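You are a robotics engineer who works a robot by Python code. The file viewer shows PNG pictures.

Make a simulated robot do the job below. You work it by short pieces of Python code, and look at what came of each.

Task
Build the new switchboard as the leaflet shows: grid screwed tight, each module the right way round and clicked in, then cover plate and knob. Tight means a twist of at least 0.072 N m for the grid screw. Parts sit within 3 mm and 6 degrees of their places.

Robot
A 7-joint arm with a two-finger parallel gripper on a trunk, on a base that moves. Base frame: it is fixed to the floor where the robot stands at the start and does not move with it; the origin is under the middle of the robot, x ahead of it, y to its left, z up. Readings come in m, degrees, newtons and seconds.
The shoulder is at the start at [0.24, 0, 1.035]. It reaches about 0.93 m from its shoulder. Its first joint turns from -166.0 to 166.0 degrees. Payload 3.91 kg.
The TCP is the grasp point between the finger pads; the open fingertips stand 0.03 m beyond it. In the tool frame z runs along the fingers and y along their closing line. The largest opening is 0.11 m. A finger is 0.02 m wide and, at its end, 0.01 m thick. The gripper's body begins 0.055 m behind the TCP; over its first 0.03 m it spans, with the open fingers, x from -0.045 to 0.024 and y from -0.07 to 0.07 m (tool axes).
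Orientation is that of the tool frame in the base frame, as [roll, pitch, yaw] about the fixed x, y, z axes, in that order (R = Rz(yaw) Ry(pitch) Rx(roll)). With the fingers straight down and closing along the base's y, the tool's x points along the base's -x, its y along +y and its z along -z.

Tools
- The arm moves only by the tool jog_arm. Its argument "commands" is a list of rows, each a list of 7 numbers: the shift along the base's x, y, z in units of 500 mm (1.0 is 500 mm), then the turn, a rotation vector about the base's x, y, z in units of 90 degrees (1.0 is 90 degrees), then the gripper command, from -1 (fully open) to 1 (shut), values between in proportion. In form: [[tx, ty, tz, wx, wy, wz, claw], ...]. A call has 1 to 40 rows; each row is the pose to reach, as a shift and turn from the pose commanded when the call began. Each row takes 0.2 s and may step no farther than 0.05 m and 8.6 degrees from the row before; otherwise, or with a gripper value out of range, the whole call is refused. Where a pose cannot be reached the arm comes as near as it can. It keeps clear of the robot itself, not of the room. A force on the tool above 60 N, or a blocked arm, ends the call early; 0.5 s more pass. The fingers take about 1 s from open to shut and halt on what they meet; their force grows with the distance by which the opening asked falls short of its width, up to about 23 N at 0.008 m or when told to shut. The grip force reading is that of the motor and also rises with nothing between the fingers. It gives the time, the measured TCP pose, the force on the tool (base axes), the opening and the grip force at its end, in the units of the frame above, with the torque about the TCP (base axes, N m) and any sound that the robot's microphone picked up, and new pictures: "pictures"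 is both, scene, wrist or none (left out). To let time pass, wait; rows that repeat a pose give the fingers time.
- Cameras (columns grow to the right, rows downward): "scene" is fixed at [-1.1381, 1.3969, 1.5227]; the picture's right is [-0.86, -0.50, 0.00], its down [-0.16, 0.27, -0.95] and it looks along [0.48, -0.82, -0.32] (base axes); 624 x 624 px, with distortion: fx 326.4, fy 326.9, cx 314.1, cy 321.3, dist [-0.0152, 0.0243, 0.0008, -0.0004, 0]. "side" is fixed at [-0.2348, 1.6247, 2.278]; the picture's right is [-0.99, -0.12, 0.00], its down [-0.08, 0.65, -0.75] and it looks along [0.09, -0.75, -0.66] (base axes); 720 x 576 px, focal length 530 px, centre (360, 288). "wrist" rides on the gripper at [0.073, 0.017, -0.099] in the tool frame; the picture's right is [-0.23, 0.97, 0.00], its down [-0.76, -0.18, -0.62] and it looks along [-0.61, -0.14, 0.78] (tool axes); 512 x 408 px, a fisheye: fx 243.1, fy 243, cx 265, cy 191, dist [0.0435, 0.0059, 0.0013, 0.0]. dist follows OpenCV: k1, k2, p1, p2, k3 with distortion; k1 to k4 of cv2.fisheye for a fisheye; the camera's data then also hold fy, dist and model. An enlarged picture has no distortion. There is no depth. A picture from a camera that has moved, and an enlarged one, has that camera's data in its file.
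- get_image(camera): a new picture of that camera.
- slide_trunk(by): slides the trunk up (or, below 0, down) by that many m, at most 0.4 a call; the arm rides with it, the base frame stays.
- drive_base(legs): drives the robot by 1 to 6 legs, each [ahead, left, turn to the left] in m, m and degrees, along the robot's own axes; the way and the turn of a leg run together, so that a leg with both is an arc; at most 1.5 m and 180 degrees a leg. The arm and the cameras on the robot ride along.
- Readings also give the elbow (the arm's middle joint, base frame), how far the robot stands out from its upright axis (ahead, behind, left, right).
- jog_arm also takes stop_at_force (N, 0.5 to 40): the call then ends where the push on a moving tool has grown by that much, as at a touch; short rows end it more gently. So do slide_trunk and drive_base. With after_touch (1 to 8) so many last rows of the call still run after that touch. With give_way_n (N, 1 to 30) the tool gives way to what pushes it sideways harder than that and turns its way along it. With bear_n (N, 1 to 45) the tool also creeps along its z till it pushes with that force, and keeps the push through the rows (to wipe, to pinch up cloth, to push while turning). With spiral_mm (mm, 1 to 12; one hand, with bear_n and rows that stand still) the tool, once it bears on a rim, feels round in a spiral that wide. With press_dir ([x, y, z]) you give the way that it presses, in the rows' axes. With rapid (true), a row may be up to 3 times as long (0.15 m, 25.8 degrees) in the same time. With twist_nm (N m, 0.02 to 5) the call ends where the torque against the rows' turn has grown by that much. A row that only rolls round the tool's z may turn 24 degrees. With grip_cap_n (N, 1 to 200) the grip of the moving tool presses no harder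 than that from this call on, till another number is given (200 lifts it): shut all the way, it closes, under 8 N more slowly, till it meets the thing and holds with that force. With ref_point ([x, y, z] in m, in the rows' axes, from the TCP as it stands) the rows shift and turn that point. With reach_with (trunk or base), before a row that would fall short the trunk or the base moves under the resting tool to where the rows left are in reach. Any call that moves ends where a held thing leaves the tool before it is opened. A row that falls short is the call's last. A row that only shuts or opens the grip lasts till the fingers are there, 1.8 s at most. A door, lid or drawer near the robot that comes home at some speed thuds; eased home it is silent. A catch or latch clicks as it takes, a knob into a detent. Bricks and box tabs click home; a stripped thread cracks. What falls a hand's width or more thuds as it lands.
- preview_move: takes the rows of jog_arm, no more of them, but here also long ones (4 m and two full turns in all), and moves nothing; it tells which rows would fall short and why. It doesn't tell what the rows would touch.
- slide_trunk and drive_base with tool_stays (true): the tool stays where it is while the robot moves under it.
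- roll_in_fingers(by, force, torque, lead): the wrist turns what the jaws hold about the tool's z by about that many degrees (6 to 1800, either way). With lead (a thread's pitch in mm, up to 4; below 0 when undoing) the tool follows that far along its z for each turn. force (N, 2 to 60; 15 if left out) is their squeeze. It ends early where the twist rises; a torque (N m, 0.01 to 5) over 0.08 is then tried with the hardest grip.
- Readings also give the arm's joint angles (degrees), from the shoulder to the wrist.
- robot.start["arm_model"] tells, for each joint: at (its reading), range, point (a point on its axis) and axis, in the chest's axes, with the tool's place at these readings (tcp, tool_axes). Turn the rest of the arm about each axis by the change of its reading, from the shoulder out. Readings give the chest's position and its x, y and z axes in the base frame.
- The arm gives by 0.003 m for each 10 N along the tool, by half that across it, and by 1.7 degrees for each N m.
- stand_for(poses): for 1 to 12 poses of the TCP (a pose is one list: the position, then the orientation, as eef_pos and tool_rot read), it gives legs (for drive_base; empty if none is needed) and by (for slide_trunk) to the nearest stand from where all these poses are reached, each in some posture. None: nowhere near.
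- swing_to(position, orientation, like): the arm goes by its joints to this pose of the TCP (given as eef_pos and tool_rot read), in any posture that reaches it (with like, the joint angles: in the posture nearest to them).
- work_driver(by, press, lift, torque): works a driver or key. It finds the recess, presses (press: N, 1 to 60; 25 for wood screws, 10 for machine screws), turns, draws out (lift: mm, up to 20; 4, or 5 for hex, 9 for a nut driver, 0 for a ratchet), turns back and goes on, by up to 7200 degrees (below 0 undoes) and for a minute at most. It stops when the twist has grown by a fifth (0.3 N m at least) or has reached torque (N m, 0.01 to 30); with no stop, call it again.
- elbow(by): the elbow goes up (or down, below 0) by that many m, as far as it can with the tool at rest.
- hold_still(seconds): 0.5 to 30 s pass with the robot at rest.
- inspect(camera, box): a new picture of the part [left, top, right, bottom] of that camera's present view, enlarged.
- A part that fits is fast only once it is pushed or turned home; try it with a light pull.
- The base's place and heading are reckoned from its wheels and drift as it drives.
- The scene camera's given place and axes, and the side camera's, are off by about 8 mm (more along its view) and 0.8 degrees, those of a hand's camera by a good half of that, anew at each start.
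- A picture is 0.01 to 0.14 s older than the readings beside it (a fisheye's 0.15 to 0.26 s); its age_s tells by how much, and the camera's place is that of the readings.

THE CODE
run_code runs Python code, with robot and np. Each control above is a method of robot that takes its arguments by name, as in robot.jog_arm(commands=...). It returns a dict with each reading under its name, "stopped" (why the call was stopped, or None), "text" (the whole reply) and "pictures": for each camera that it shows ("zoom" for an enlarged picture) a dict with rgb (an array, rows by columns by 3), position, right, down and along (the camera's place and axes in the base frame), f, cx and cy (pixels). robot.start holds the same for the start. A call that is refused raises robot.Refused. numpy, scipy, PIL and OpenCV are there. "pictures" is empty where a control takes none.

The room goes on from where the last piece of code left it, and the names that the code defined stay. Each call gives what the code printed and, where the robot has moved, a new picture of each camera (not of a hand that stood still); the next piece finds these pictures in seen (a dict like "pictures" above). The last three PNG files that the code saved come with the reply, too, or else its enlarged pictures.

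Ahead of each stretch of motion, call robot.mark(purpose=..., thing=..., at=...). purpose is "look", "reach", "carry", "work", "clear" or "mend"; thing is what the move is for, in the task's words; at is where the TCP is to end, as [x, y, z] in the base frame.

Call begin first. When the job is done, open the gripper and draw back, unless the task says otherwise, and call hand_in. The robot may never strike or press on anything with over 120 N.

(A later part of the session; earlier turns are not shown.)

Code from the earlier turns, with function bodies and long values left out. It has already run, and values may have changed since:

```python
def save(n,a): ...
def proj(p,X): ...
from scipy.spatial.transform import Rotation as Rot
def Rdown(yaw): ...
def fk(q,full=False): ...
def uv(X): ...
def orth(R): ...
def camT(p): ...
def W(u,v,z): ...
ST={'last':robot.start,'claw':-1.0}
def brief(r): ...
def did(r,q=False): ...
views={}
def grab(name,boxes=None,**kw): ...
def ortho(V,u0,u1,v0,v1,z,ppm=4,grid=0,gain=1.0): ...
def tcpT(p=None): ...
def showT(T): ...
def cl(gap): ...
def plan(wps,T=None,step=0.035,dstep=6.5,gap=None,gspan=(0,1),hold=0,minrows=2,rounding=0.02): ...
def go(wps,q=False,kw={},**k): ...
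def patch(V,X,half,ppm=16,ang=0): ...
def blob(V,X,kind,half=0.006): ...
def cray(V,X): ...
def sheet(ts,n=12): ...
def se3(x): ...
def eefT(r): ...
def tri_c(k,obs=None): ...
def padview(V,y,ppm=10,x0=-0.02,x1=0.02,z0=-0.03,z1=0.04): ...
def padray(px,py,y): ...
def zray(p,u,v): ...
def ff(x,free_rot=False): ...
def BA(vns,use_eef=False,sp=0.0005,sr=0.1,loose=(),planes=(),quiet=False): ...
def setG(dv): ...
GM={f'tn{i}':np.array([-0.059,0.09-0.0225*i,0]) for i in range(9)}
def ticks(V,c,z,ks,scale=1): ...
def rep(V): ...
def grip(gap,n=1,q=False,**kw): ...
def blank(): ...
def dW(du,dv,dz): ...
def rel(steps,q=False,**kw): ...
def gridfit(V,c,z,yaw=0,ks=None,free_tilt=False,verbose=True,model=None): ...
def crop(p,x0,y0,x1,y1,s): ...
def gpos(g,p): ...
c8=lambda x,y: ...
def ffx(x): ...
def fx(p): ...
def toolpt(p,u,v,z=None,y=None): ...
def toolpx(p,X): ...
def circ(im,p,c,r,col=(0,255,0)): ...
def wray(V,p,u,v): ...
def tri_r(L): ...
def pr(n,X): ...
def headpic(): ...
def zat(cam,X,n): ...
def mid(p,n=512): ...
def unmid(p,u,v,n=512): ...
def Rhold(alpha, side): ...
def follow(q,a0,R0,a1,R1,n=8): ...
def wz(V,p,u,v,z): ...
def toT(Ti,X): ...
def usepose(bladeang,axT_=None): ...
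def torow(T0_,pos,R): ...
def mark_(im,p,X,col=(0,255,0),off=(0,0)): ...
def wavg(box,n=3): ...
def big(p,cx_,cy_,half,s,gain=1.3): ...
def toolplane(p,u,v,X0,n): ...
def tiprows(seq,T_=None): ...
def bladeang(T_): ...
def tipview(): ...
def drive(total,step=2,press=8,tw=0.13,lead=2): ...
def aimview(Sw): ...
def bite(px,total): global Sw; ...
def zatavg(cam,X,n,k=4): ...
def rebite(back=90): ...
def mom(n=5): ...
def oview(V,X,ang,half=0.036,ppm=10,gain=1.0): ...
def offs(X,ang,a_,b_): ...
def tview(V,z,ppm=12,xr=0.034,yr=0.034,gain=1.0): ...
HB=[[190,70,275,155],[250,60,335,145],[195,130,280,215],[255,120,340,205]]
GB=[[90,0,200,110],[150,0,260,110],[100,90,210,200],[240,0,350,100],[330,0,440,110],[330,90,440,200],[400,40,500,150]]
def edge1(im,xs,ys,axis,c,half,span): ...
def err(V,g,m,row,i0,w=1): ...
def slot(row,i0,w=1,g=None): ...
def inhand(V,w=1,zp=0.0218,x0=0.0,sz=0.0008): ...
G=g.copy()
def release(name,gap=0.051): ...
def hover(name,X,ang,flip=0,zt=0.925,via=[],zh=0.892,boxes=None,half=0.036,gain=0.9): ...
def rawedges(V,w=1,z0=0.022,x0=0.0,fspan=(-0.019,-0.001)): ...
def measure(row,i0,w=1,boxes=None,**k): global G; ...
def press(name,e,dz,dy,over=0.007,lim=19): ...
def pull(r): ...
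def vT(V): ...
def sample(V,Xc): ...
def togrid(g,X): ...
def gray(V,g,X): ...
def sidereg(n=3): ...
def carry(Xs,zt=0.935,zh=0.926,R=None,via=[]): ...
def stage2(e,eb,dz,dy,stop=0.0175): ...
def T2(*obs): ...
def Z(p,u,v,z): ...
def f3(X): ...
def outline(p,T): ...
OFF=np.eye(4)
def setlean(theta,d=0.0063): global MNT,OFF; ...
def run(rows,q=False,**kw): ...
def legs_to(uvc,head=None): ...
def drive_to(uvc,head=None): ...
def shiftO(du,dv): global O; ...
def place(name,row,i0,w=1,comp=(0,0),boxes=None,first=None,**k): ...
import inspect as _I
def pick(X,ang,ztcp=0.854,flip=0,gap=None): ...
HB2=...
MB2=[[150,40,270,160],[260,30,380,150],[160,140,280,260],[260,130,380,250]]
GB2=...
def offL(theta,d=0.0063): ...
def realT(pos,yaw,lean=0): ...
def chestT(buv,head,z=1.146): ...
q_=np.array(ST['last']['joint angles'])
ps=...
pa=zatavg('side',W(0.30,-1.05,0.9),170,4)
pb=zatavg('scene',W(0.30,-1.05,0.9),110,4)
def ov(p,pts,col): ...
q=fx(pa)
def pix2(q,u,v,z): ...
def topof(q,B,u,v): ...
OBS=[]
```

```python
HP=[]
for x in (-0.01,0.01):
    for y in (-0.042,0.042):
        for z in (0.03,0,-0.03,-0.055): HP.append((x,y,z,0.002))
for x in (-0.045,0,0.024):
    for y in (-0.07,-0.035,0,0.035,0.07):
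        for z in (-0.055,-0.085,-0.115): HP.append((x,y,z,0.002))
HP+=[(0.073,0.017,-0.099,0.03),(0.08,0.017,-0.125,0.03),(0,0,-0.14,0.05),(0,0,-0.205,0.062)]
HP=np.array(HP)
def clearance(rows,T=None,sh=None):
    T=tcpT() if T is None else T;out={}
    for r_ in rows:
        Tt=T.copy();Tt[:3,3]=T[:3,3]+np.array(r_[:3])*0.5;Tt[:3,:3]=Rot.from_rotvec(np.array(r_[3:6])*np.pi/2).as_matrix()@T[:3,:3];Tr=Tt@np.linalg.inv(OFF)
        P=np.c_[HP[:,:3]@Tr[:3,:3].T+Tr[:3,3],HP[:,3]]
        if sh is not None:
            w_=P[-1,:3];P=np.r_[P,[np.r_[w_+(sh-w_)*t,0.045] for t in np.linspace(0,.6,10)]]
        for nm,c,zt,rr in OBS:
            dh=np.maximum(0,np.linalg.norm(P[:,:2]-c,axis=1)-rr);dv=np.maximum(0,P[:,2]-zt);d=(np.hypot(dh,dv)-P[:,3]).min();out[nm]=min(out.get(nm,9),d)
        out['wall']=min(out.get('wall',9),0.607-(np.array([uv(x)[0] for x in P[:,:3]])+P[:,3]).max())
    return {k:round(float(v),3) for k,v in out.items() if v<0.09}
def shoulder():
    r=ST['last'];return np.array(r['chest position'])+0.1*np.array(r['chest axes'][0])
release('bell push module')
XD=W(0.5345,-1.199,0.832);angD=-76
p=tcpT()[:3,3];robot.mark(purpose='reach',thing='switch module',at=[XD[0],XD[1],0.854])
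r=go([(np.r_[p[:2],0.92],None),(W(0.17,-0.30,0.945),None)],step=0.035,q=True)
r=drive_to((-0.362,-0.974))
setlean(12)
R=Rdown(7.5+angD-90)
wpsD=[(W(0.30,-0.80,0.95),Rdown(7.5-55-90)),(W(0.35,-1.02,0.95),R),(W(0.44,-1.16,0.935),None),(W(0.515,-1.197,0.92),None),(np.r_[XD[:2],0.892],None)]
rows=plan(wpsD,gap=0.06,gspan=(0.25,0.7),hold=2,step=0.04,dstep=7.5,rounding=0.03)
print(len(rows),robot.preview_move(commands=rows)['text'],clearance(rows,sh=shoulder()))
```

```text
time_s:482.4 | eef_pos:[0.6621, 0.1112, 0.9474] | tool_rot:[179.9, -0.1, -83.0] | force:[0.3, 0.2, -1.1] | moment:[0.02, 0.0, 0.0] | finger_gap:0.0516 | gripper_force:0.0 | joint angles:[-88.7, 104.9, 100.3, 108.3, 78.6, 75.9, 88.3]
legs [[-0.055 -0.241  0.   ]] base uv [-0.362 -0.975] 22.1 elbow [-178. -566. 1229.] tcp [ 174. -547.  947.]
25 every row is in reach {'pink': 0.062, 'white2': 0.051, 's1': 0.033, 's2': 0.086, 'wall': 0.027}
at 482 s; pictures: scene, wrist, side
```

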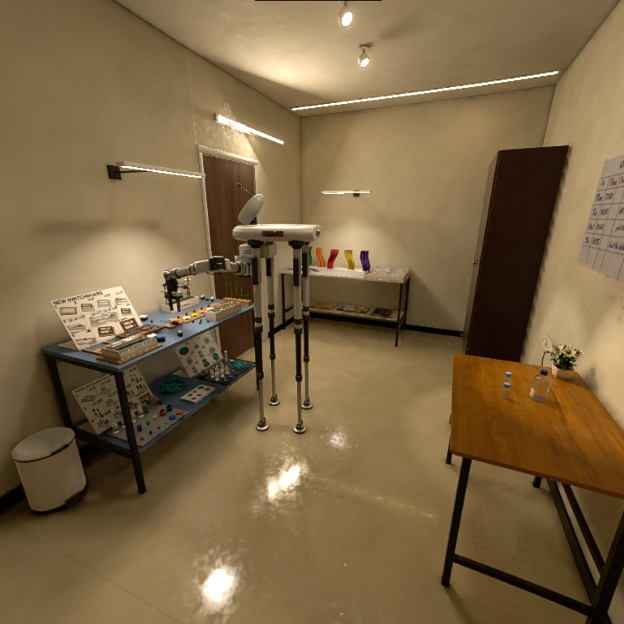

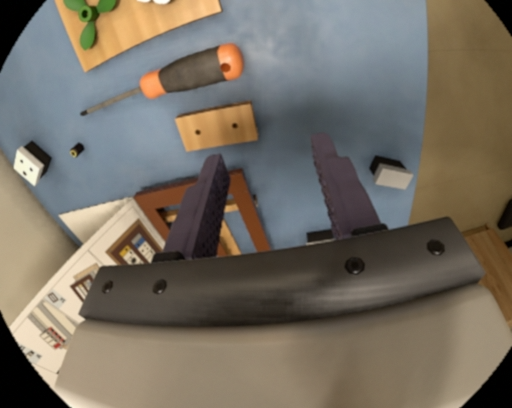

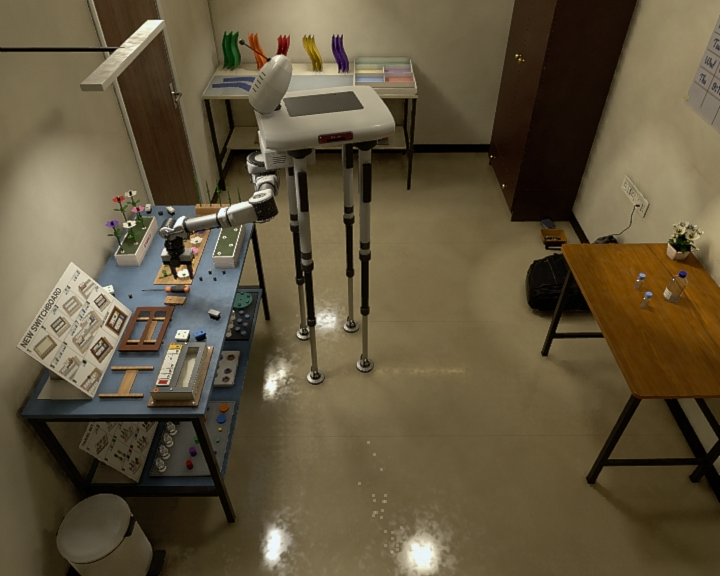

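```python
best=None
for du in (0,0.01,0.02):
  for zz in (0.95,0.975):
    w_=[(W(0.30,-0.80,zz),Rdown(7.5-55-90)),(W(0.35+du,-1.02,zz),R),(W(0.44+du,-1.16,zz-0.015),None),(W(0.52,-1.197,0.92),None),(np.r_[XD[:2],0.892],None)]
    rw=plan(w_,gap=0.06,gspan=(0.25,0.7),hold=2,step=0.04,dstep=7.5,rounding=0.03);c=clearance(rw,sh=shoulder());print(du,zz,c,clearance(rw))
    sc=min(v for k,v in c.items() if k!='wall')
    if best is None or sc>best[0]+0.002: best=(sc,w_,rw)
print(best[0],robot.preview_move(commands=best[2])['text'])
if best[0]>0.03:
    wpsD=best[1];r=run(best[2]);V=grab('m',boxes=MB2);save('a.png',oview(V,XD,angD,half=0.036,gain=1.0));print(showT(tcpT()))
```

```text
0 0.95 {'pink': 0.062, 'white2': 0.05, 's1': 0.033, 's2': 0.086, 'wall': 0.027} {'pink': 0.062, 'white2': 0.05, 's1': 0.033, 's2': 0.086, 'wall': 0.027}
0 0.975 {'pink': 0.078, 'white2': 0.05, 's1': 0.041, 'wall': 0.027} {'pink': 0.078, 'white2': 0.05, 's1': 0.041, 'wall': 0.027}
0.01 0.95 {'pink': 0.056, 'white2': 0.047, 's1': 0.04, 'wall': 0.027} {'pink': 0.056, 'white2': 0.047, 's1': 0.04, 'wall': 0.027}
0.01 0.975 {'pink': 0.07, 'white2': 0.047, 's1': 0.048, 'wall': 0.027} {'pink': 0.07, 'white2': 0.047, 's1': 0.048, 'wall': 0.027}
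0.02 0.95 {'pink': 0.05, 'white2': 0.044, 's1': 0.047, 'wall': 0.027} {'pink': 0.05, 'white2': 0.044, 's1': 0.047, 'wall': 0.027}
0.02 0.975 {'pink': 0.062, 'white2': 0.044, 's1': 0.056, 'wall': 0.027} {'pink': 0.062, 'white2': 0.044, 's1': 0.056, 'wall': 0.027}
0.047 every row is in reach
time_s:487.4 | eef_pos:[1.0985, -0.4889, 0.8937] | tool_rot:[180.0, 12.1, -158.3] | force:[0.6, -0.2, 0.3] | moment:[-0.03, -0.02, -0.03] | finger_gap:0.0592 | gripper_force:0.0 | joint angles:[17.1, 91.4, 104.2, 47.1, 90.3, 75.3, 114.9]
    None ['mean force: [0.45, 0.13, -0.6]', "joints allow a turn about the tool's z of: [50.0, -280.0]"]
uv [ 0.5342 -1.1974] z 0.8918 xyz [ 1.1038 -0.4867  0.8918] rpy [ 1.7998e+02 -3.0000e-02 -1.5842e+02]
at 487 s; pictures: scene, wrist, side, a.png
```

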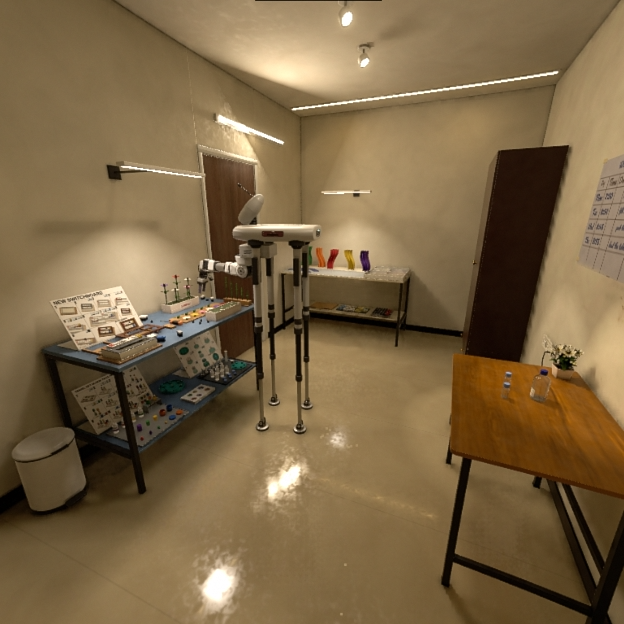

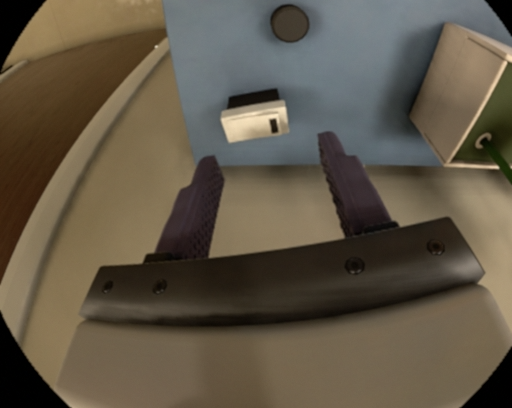

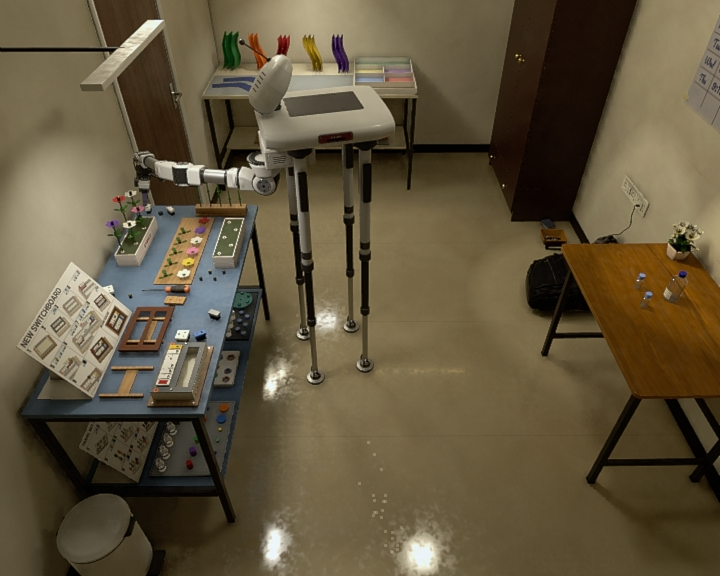

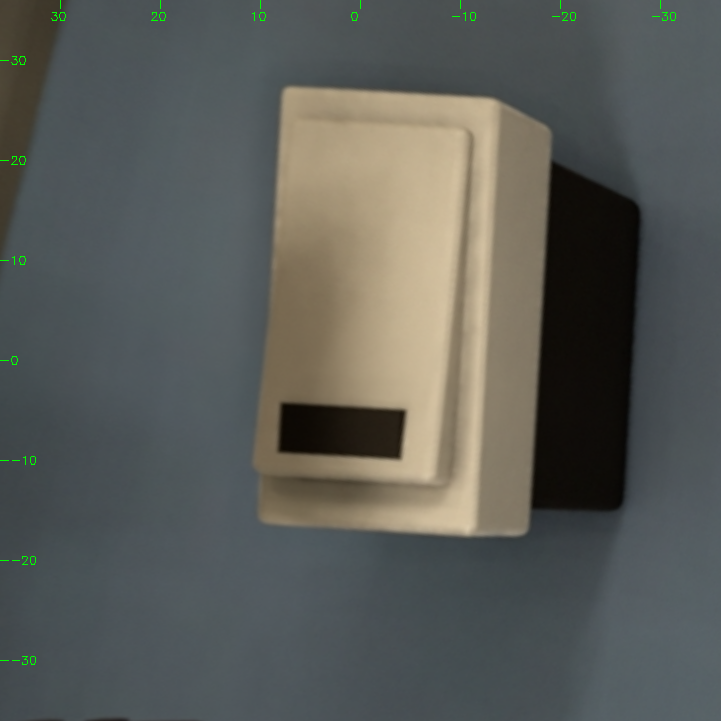

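```python
print('elbow',f3(ST['last']['elbow']))
Vk=grab('k',boxes=[[245,0,335,80]]);im=oview(Vk,W(0.471,-1.179,0.8115),0,half=0.025,ppm=12,gain=1.8);save('a.png',im)
save('b.png',np.clip(Vk['tiles'][0]['rgb']*1.8,0,255).astype(np.uint8))
```

```text
elbow [ 226. -966. 1149.]
at 487 s; pictures: a.png, b.png
```

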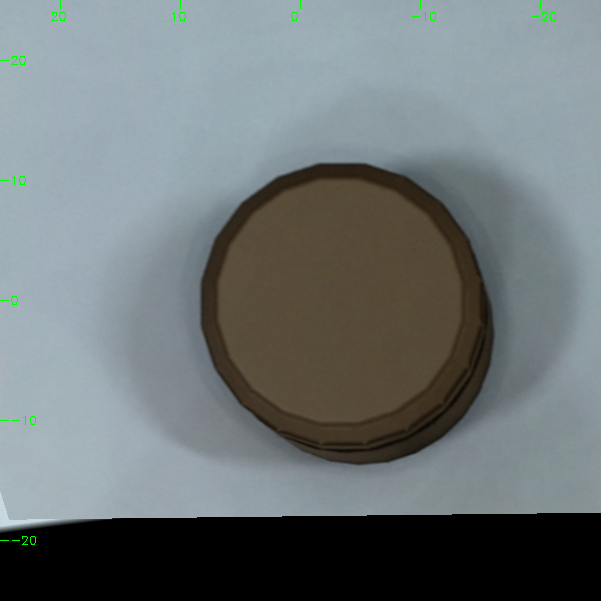

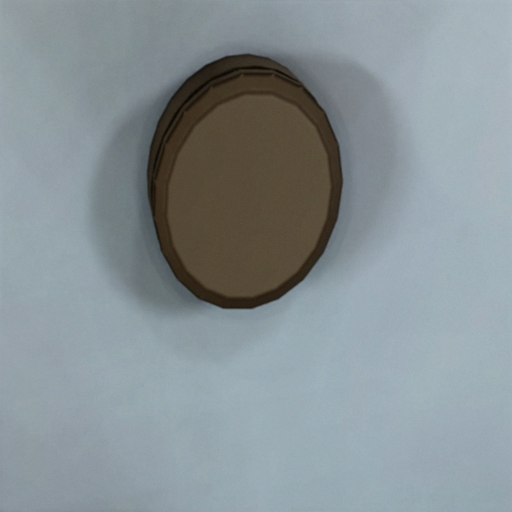

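```python
XD2=offs(XD,angD,0.00495,-0.0019)
r=pick(XD2,-79.3)
if 0.041<r['finger_gap']<0.046:
    S=slot(-1,0);robot.mark(purpose='carry',thing='switch module',at=[S[0],S[1],0.888])
    p=tcpT()[:3,3];Rb=Rdown(7.5-0.4-90);su=uv(S)
    w_=[(np.r_[p[:2],0.905],None),(W(0.45,-1.16,0.96),None),(W(0.36,-1.02,0.975),R),(W(0.29,-0.76,0.975),Rdown(7.5-50-90)),(W(0.17,-0.42,0.96),Rdown(7.5-12-90)),(W(su[0],su[1]-0.15,0.945),Rb)]
    rw=plan(w_,step=0.04,dstep=7.5,rounding=0.03);c=clearance(rw,sh=shoulder());pv=robot.preview_move(commands=rw[:40])['text'];print(len(rw),c,pv)
    if 'every row' in pv and min(c.values())>0.02:
        r=run(rw);r=drive_to((-0.362,-0.824));print(showT(tcpT()))
        V=grab('h',boxes=HB+GB2);g=gridfit(V,G[:2],G[2],G[3]);save('a.png',ortho(V,0.02,0.20,-0.20,0.0,0.855,4,0.02))
```

```text
gap 0.0435 23.1 [0.3, -0.3, -0.6] uv [ 0.5338 -1.2042] z 0.8541 xyz [ 1.1043 -0.4935  0.8541] rpy [ 1.7988e+02  2.0000e-02 -1.6176e+02]
32 {'pink': 0.07, 'white2': 0.046, 's1': 0.049, 'wall': 0.031} every row is in reach
time_s:496.9 | eef_pos:[0.5251, 0.4211, 0.9461] | tool_rot:[-179.8, 12.1, -82.8] | force:[0.0, 0.4, 0.2] | moment:[-0.02, -0.03, 0.0] | finger_gap:0.0435 | gripper_force:22.8 | joint angles:[-81.7, 96.4, 104.1, 49.6, 84.1, 74.5, 136.9]
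    None ["joints allow a turn about the tool's z of: [30.0, -310.0]"]
time_s:499.1 | eef_pos:[0.5035, 0.5706, 0.9474] | tool_rot:[-179.8, 12.2, -82.7] | force:[-0.8, 0.2, 0.2] | moment:[-0.02, 0.0, 0.03] | finger_gap:0.0435 | gripper_force:22.9 | joint angles:[-81.9, 96.5, 104.1, 50.1, 84.2, 74.4, 136.6]
legs [[0.038 0.147 0.   ]] base uv [-0.366 -0.822] 22.1 elbow [-142. -405. 1180.] tcp [ 77. -71. 947.]
uv [ 0.0764 -0.064 ] z 0.9459 xyz [0.502  0.5772 0.9459] rpy [-179.76    0.23  -82.79]
grid [ 107.39 -143.53  856.41] yaw -0.407 tilt  n 5 rms 0.3
at 499 s; pictures: scene, wrist, side, a.png
```

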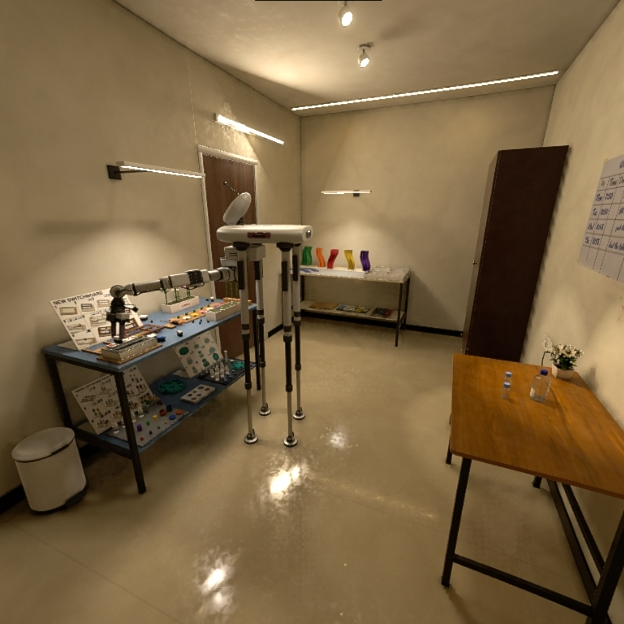

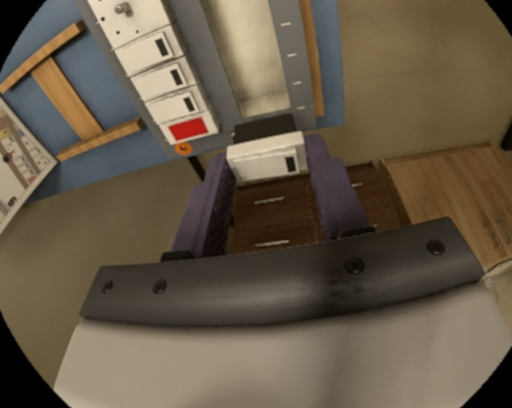

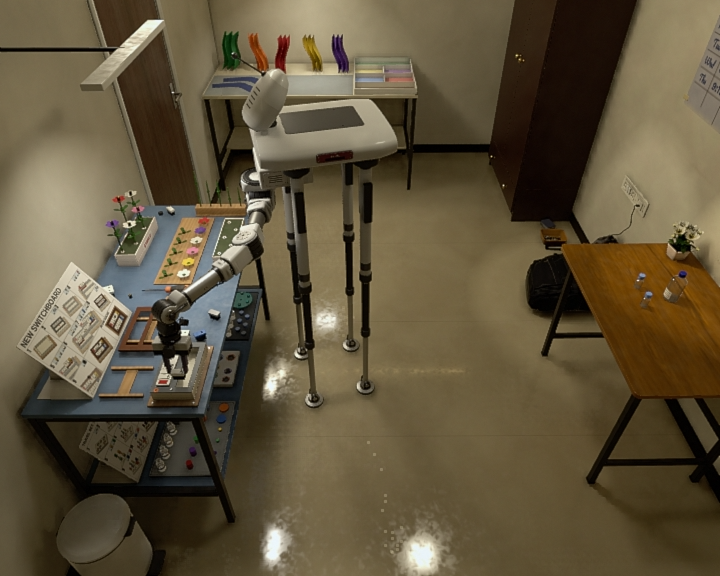

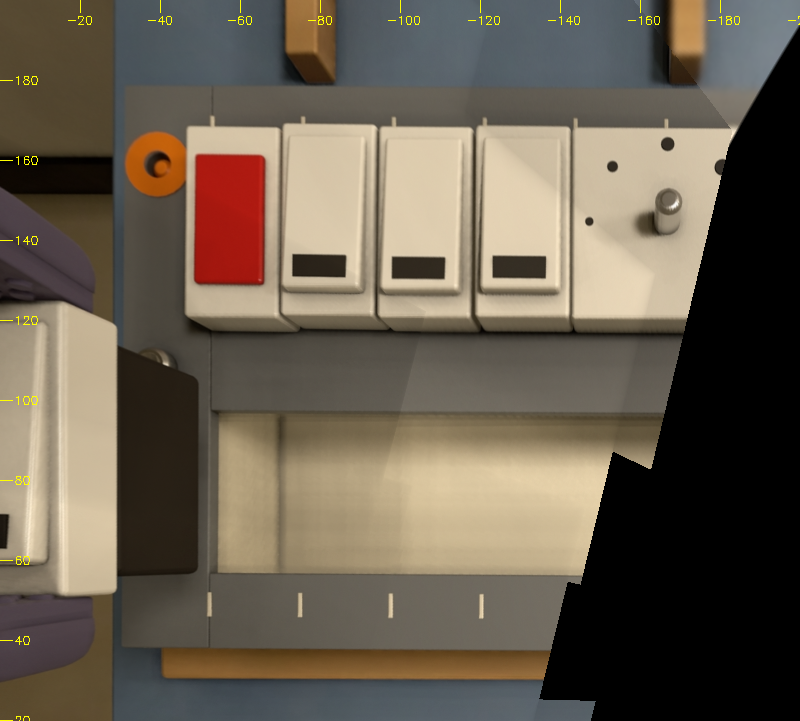

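```python
KS=[k for k in GM if k.startswith('tn')]
def measure(row,i0,w=1,boxes=None,**k):
    global G
    V=grab('h',boxes=boxes or (HB+GB));g=gridfit(V,G[:2],G[2],G[3],ks=KS);G=g.copy();m=inhand(V,w,**k);return (m,)+err(V,g,m,row,i0,w)
GN=[[250,0,340,80],[260,60,350,150],[300,0,400,100],[310,80,410,180],[320,160,420,260],[150,70,250,170]]
for i in range(2):
    first=measure(-1,0,1,HB+GN)
save('a.png',first[0]['vis'])
```

```text
grid [ 107.39 -143.45  856.25] yaw -0.377 tilt  n 4 rms 0.18
in hand: ztop 22.06 x F,N,B [-0.51 -0.52 -0.6 ] slope 0.00 strengths [0.17 0.51 0.26]
to slot: cap [ 0.11 -1.1 ] bottom [ 0.01 -1.28] cap underside above grid 57.15 yaw err -0.35
grid [ 107.41 -143.46  856.29] yaw -0.376 tilt  n 4 rms 0.16
in hand: ztop 22.06 x F,N,B [-0.51 -0.52 -0.6 ] slope -0.00 strengths [0.17 0.51 0.26]
to slot: cap [ 0.12 -1.12] bottom [ 0.02 -1.3 ] cap underside above grid 57.12 yaw err -0.34
at 499 s; pictures: a.png
```

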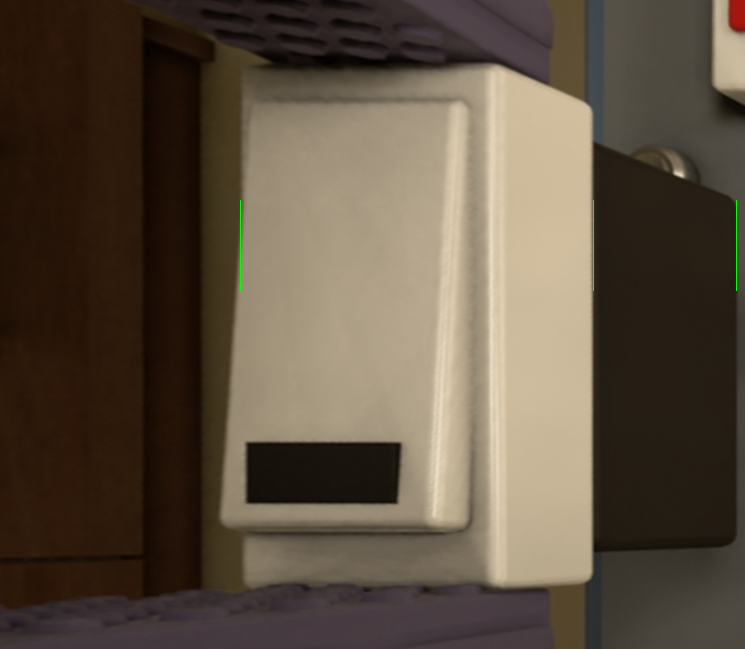

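```python
ok=place('switch module',-1,0,1,comp=(-0.0003,-0.0001),boxes=HB+GN,first=first);print(ok)
```

```text
stage2 None [-0.36, 0.05, -0.14]
grid [ 107.55 -145.    854.94] yaw -0.355 tilt  n 4 rms 0.16
in hand: ztop 22.14 x F,N,B [-0.56 -0.58 -0.68] slope -0.02 strengths [0.12 0.52 0.37]
to slot: cap [ 0.43 -0.39] bottom [ 0.36 -0.56] cap underside above grid 17.81 yaw err 0.12
press: None [-0.1, -2.8, 12.4] ['heard: snap'] went 16.6 of 17.8
pull: [-0.6, -0.28, 0.08] rose -0.8 []
grid [ 106.93 -143.98  854.72] yaw -0.351 tilt  n 4 rms 0.21
in hand: ztop 21.98 x F,N,B [-0.47 -0.46 -0.55] slope -0.02 strengths [0.28 0.52 0.31]
to slot: cap [0.06 0.35] bottom [0.01 0.12] cap underside above grid 0.76 yaw err 0.1
False
at 506 s; pictures: scene, wrist, side, a.png
```

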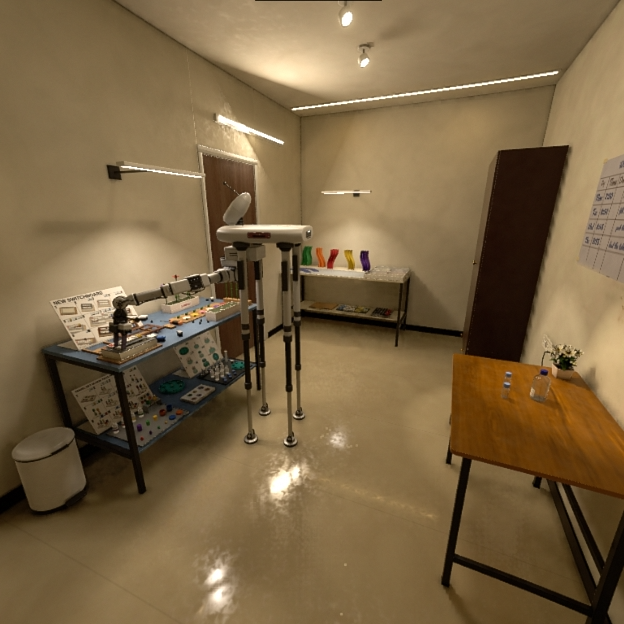

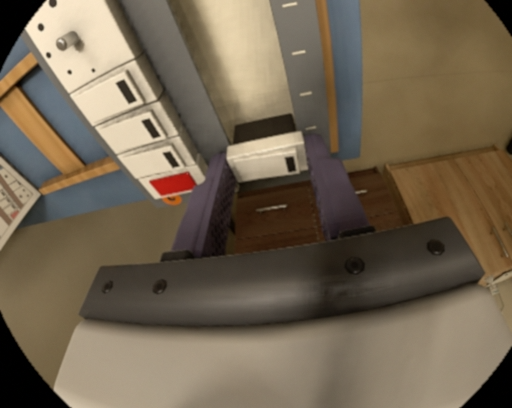

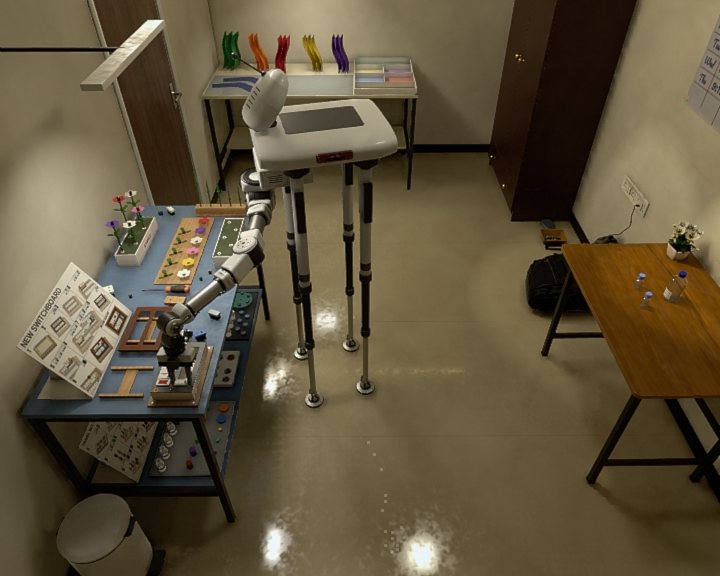

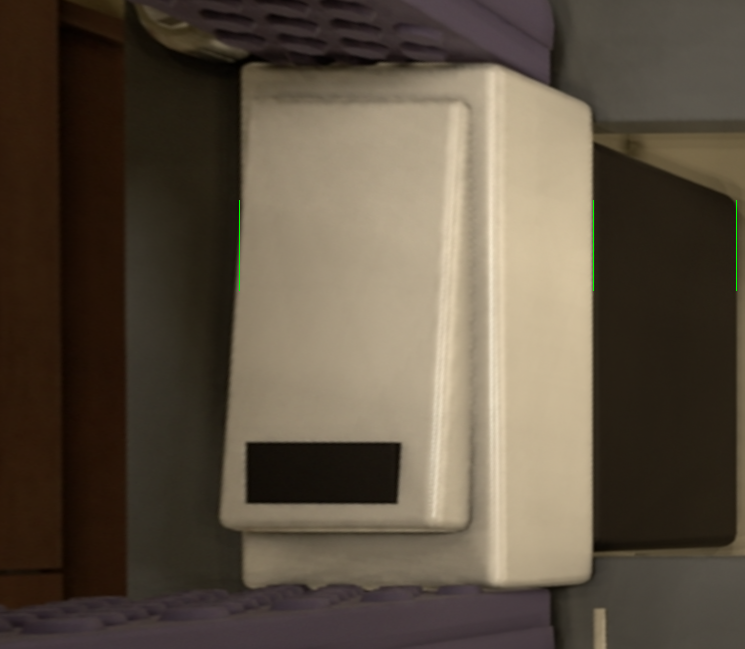

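```python
r=rel([(0,0,0.0015),(0,0,0.0028),(0,0,0.0028),(0,0,0.0028)],q=True);print(r['mean force'],[l for l in r['text'].split('\n') if 'heard' in l])
_=measure(-1,0,1,HB+GN,zp=0.0221,sz=0.0003,x0=-0.0005)
```

```text
[-0.23, 0.12, -7.32] []
grid [ 108.11 -144.18  854.51] yaw -0.429 tilt  n 4 rms 0.26
in hand: ztop 22.00 x F,N,B [-0.49 -0.47 -0.57] slope -0.02 strengths [0.27 0.52 0.31]
to slot: cap [0.06 0.28] bottom [0.02 0.16] cap underside above grid 0.8 yaw err 0.11
at 507 s; pictures: scene, wrist, side, 1295_zoom.png, 1296_zoom.png, 1297_zoom.png
```

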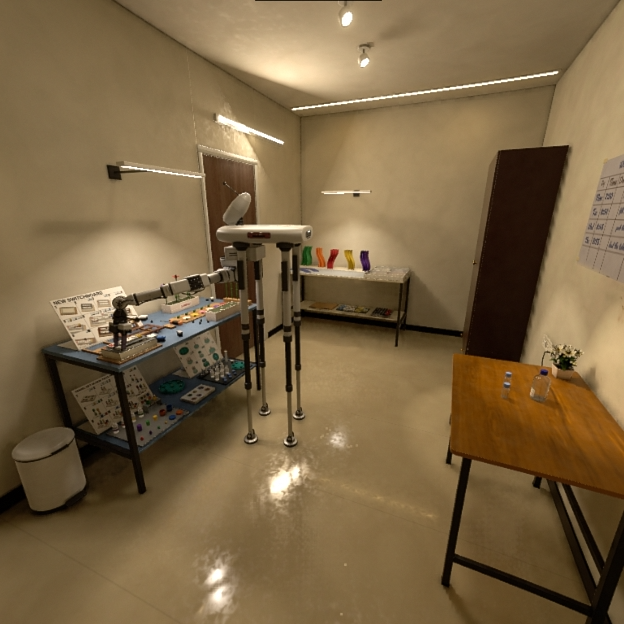

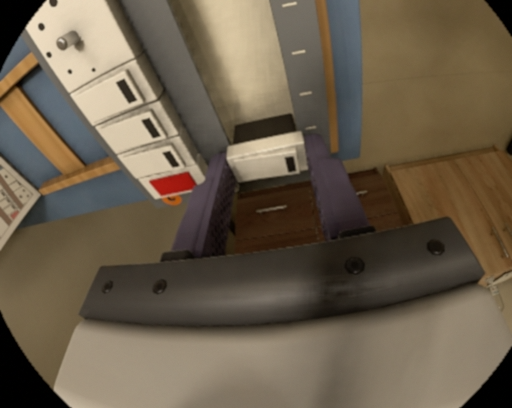

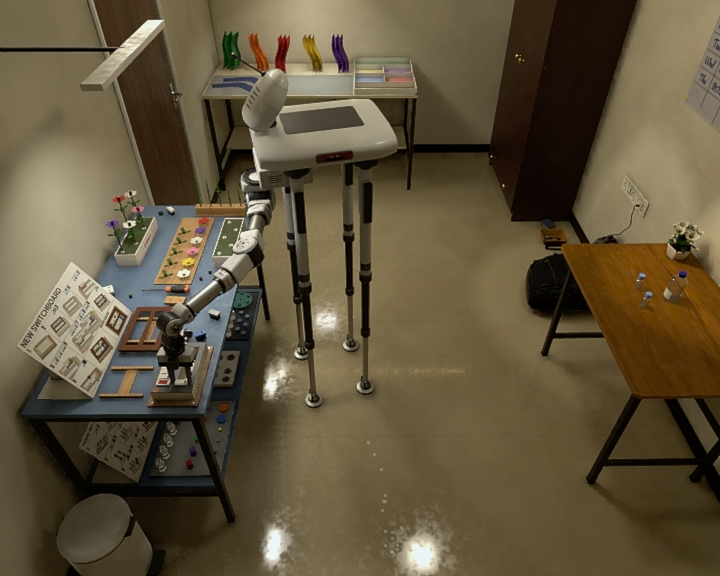

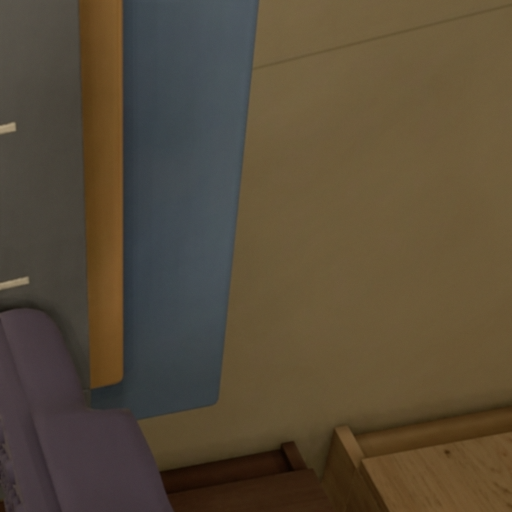

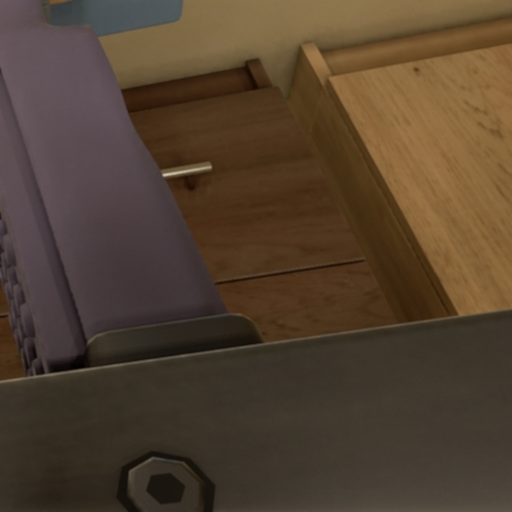

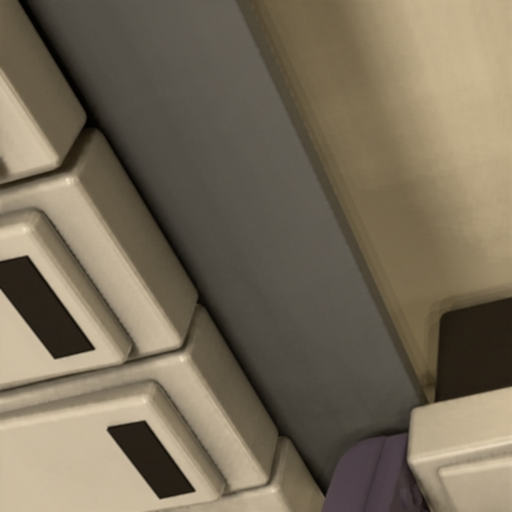

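```python
pz=zatavg('side',W(0.12,-0.33,0.83),60,6);save('a.png',pz['rgb'])
Vs=dict(fixed='side',p=pz)
try:
    im=ortho(Vs,0.04,0.19,-0.38,-0.26,0.832,6,0.01);save('b.png',im)
except Exception as e: print(e)
Vb=views['m'];print(showT(vT(Vb)))
```

```text
uv [ 0.4378 -1.205 ] z 0.9704 xyz [ 1.0092 -0.5068  0.9704] rpy [129.78  -2.31  98.4 ]
at 507 s; pictures: a.png, b.png
```

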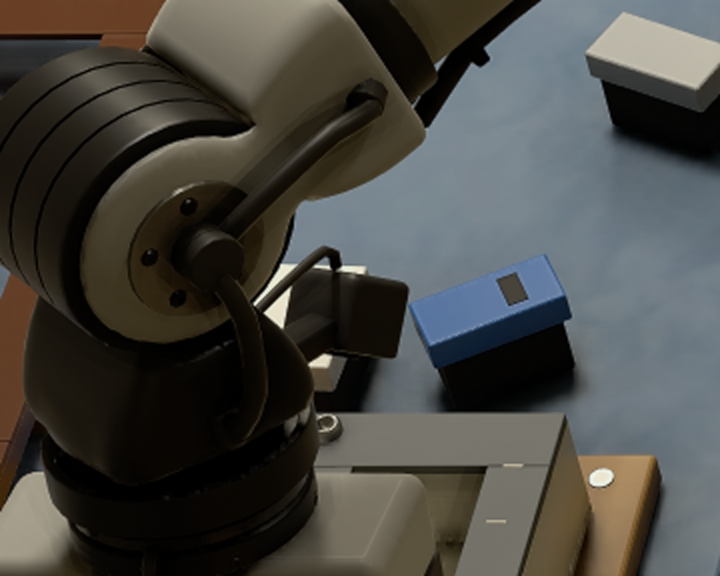

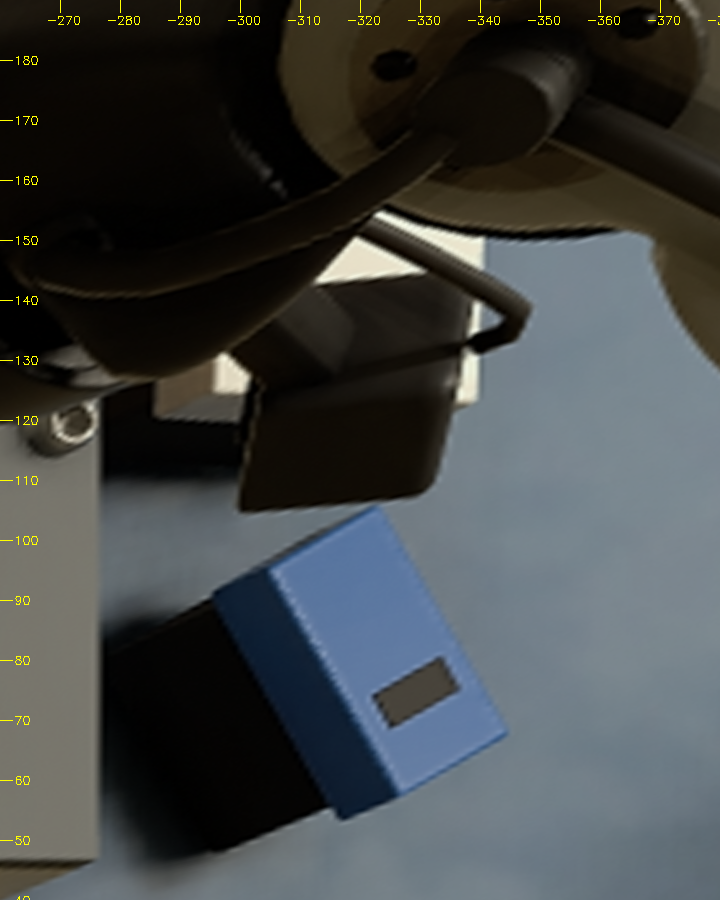

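```python
def hover(name,X,ang,flip=0,zt=0.925,via=[],zh=0.892,boxes=None,half=0.036,gain=0.9,gap=0.06):
    p=tcpT()[:3,3];robot.mark(purpose='reach',thing=name,at=[X[0],X[1],0.854]);R=Rdown(7.5+ang-90+flip)
    wps=[(np.r_[p[:2],max(p[2]+0.01,0.92)],None)]+via+[(np.r_[X[:2]+(p[:2]-X[:2])*0.12,zt],R),(np.r_[X[:2],zh],None)]
    r=go(wps,gap=gap,gspan=(0.25,0.7),hold=2,step=0.04,dstep=7.5,rounding=0.02)
    V=grab('m',boxes=boxes or MB2);save('a.png',oview(V,X,ang,half=half,gain=gain));return V
src=_I.getsource(rawedges).replace('xr=0.031+','xr=0.035+');exec(src)
def pull(r):
    z1=tcpT()[2,3];up_=max(0,r['force'][2])*0.00048+PUP
    r=rel([(0,0,up_*.5),(0,0,up_*.85),(0,0,up_),(0,0,up_),(0,0,up_)],q=True)
    print('pull:',r['mean force'],'rose',round((tcpT()[2,3]-z1)*1000,1),[l for l in r['text'].split('\n') if 'heard' in l]);return r['mean force'][2]
PUP=0.0035
release('switch module')
XS=W(0.145,-0.317,0.832)
V=hover('socket module',XS,-3,gap=None,half=0.045,zt=0.93)
```

```text
time_s:510.7 | eef_pos:[0.6034, 0.3297, 0.8992] | tool_rot:[-180.0, 12.1, -85.3] | force:[0.6, -0.1, 0.0] | moment:[-0.04, 0.04, -0.01] | finger_gap:0.0515 | gripper_force:0.1 | joint angles:[-91.1, 103.4, 107.9, 107.1, 94.7, 68.8, 90.4]
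    None ['mean force: [-0.1, 0.0, -0.24]', "joints allow a turn about the tool's z of: [80.0, -280.0]"]
   cam-TCP uv [ 0.1434 -0.3172] z 0.8961 xyz [0.6015 0.335  0.8961] rpy [ 1.7997e+02  1.2000e-01 -8.5290e+01]  miss mm [-1.54 -0.42  4.14]
at 511 s; pictures: scene, wrist, side, a.png
```

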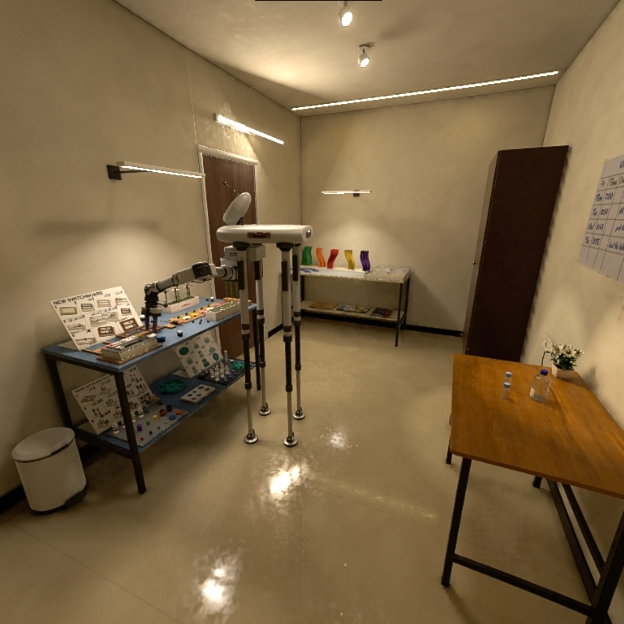

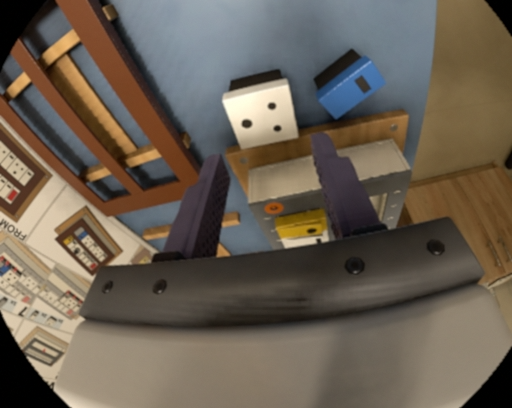

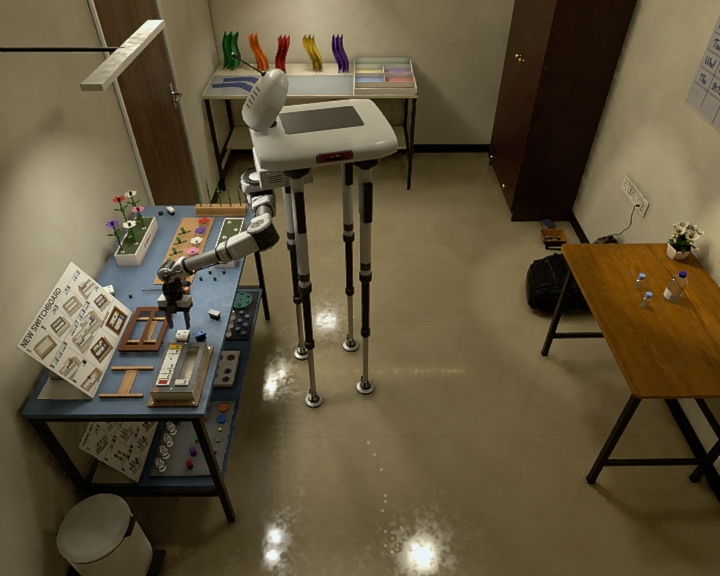

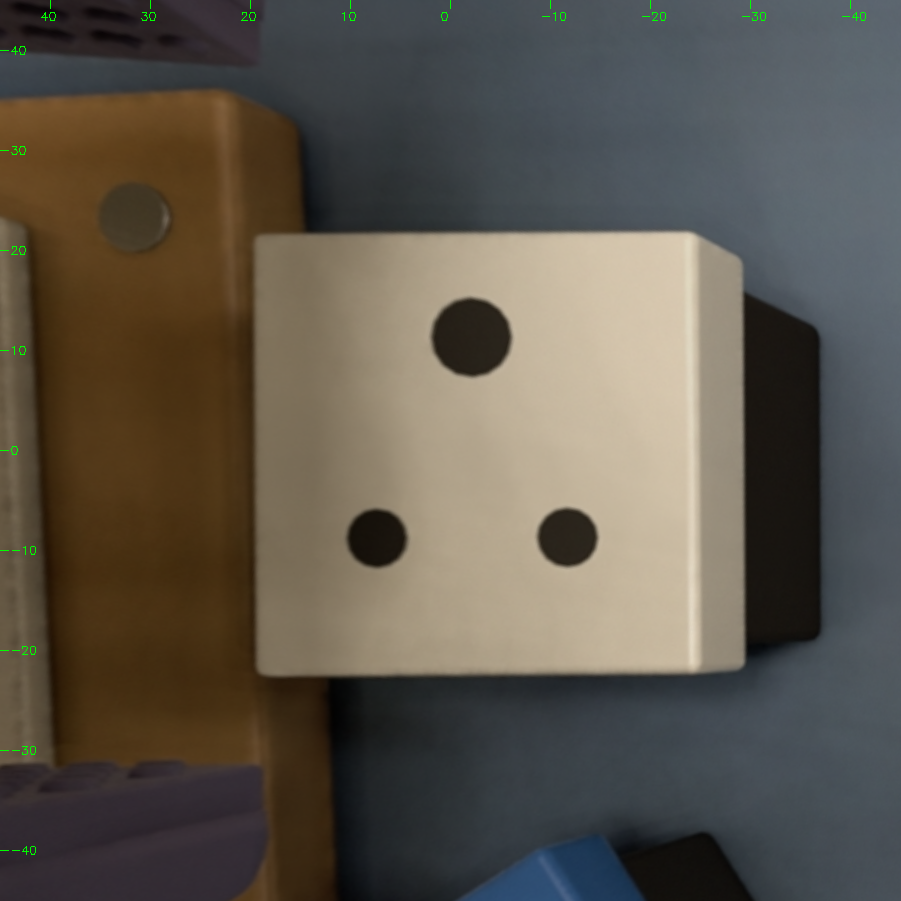

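```python
XS2=offs(XS,-3,-0.0002,-0.0026)
r=pick(XS2,-2.75)
if 0.041<r['finger_gap']<0.046:
    S=slot(-1,1,2);robot.mark(purpose='carry',thing='socket module',at=[S[0],S[1],0.888])
    p=tcpT()[:3,3]
    r=carry(S,zt=0.94,via=[(np.r_[p[:2]+(S[:2]-p[:2])*0.06,0.935],None)])
    first=measure(-1,1,2,HB2+GN);save('a.png',first[0]['vis'])
```

```text
gap 0.0435 23.3 [0.2, -1.0, 0.4] uv [ 0.1444 -0.3194] z 0.8546 xyz [0.6027 0.3329 0.8546] rpy [-1.7994e+02  1.0000e-02 -8.5220e+01]
grid [ 107.19 -143.43  856.05] yaw -0.229 tilt  n 4 rms 0.36
in hand: ztop 22.46 x F,N,B [-0.35 -0.36 -0.37] slope -0.01 strengths [0.34 0.53 0.38]
to slot: cap [-2.15  0.47] bottom [-2.15  0.4 ] cap underside above grid 36.66 yaw err -0.26
at 516 s; pictures: scene, wrist, side, a.png
```

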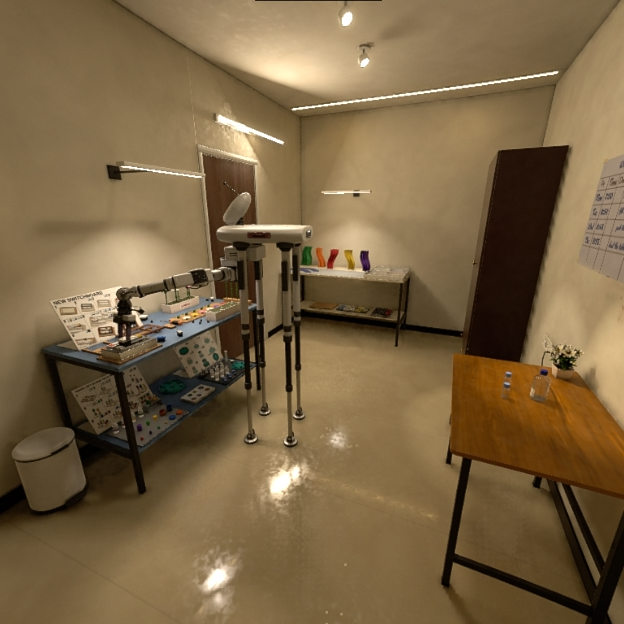

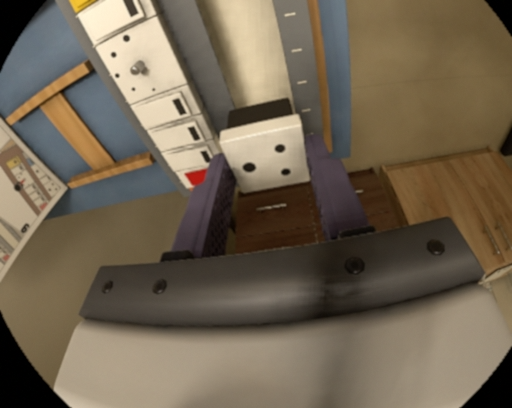

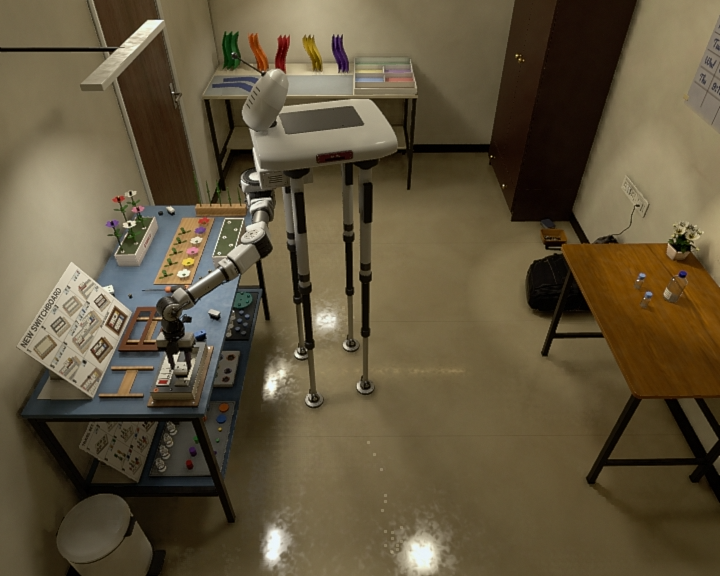

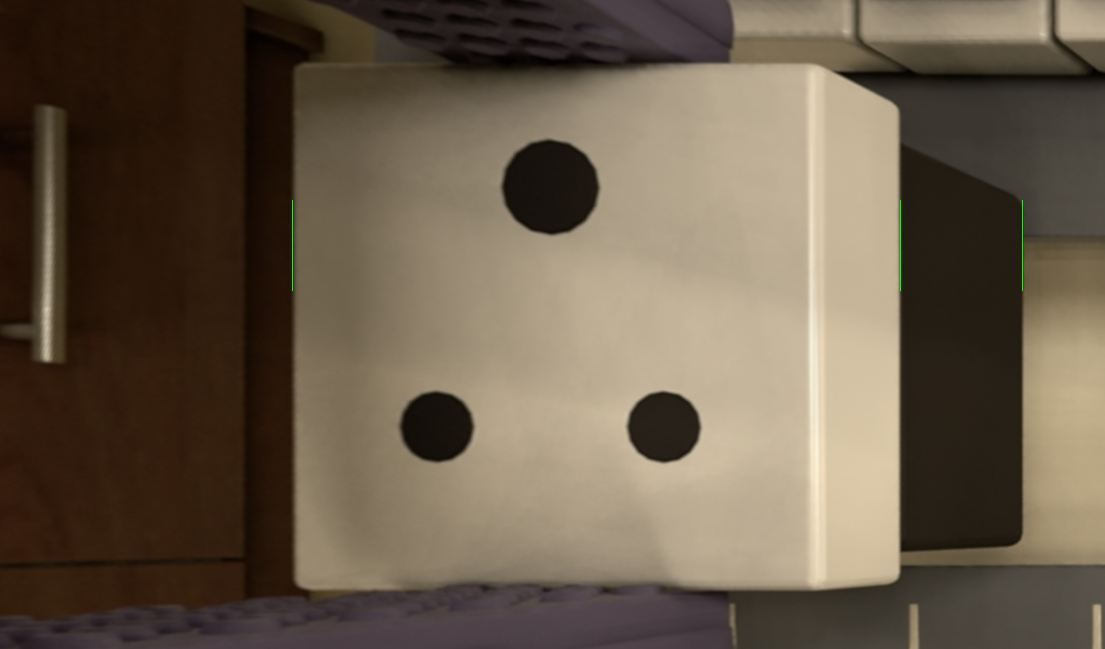

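```python
ok=place('socket module',-1,1,2,comp=(-0.0003,-0.0001),boxes=HB2+GN,first=first);print(ok)
```

```text
stage2 None [0.0, -0.34, -0.01]
grid [ 107.23 -143.49  854.65] yaw -0.304 tilt  n 3 rms 0.11
in hand: ztop 22.68 x F,N,B [-0.48 -0.5  -0.49] slope -0.03 strengths [0.04 0.53 0.35]
to slot: cap [-0.1  -0.08] bottom [-0.12 -0.14] cap underside above grid 17.88 yaw err -0.32
press: None [1.8, -2.0, 13.0] ['heard: snap'] went 17.8 of 17.9
pull: [2.86, -0.64, -3.13] rose -0.0 []
grid [ 107.21 -144.3   854.48] yaw -0.345 tilt  n 3 rms 0.22
in hand: ztop 22.52 x F,N,B [-0.44 -0.44 -0.37] slope -0.19 strengths [0.19 0.51 0.33]
to slot: cap [-0.38 -0.04] bottom [-0.4  -0.01] cap underside above grid 0.43 yaw err 0.43
True
at 522 s; pictures: scene, wrist, side, a.png
```

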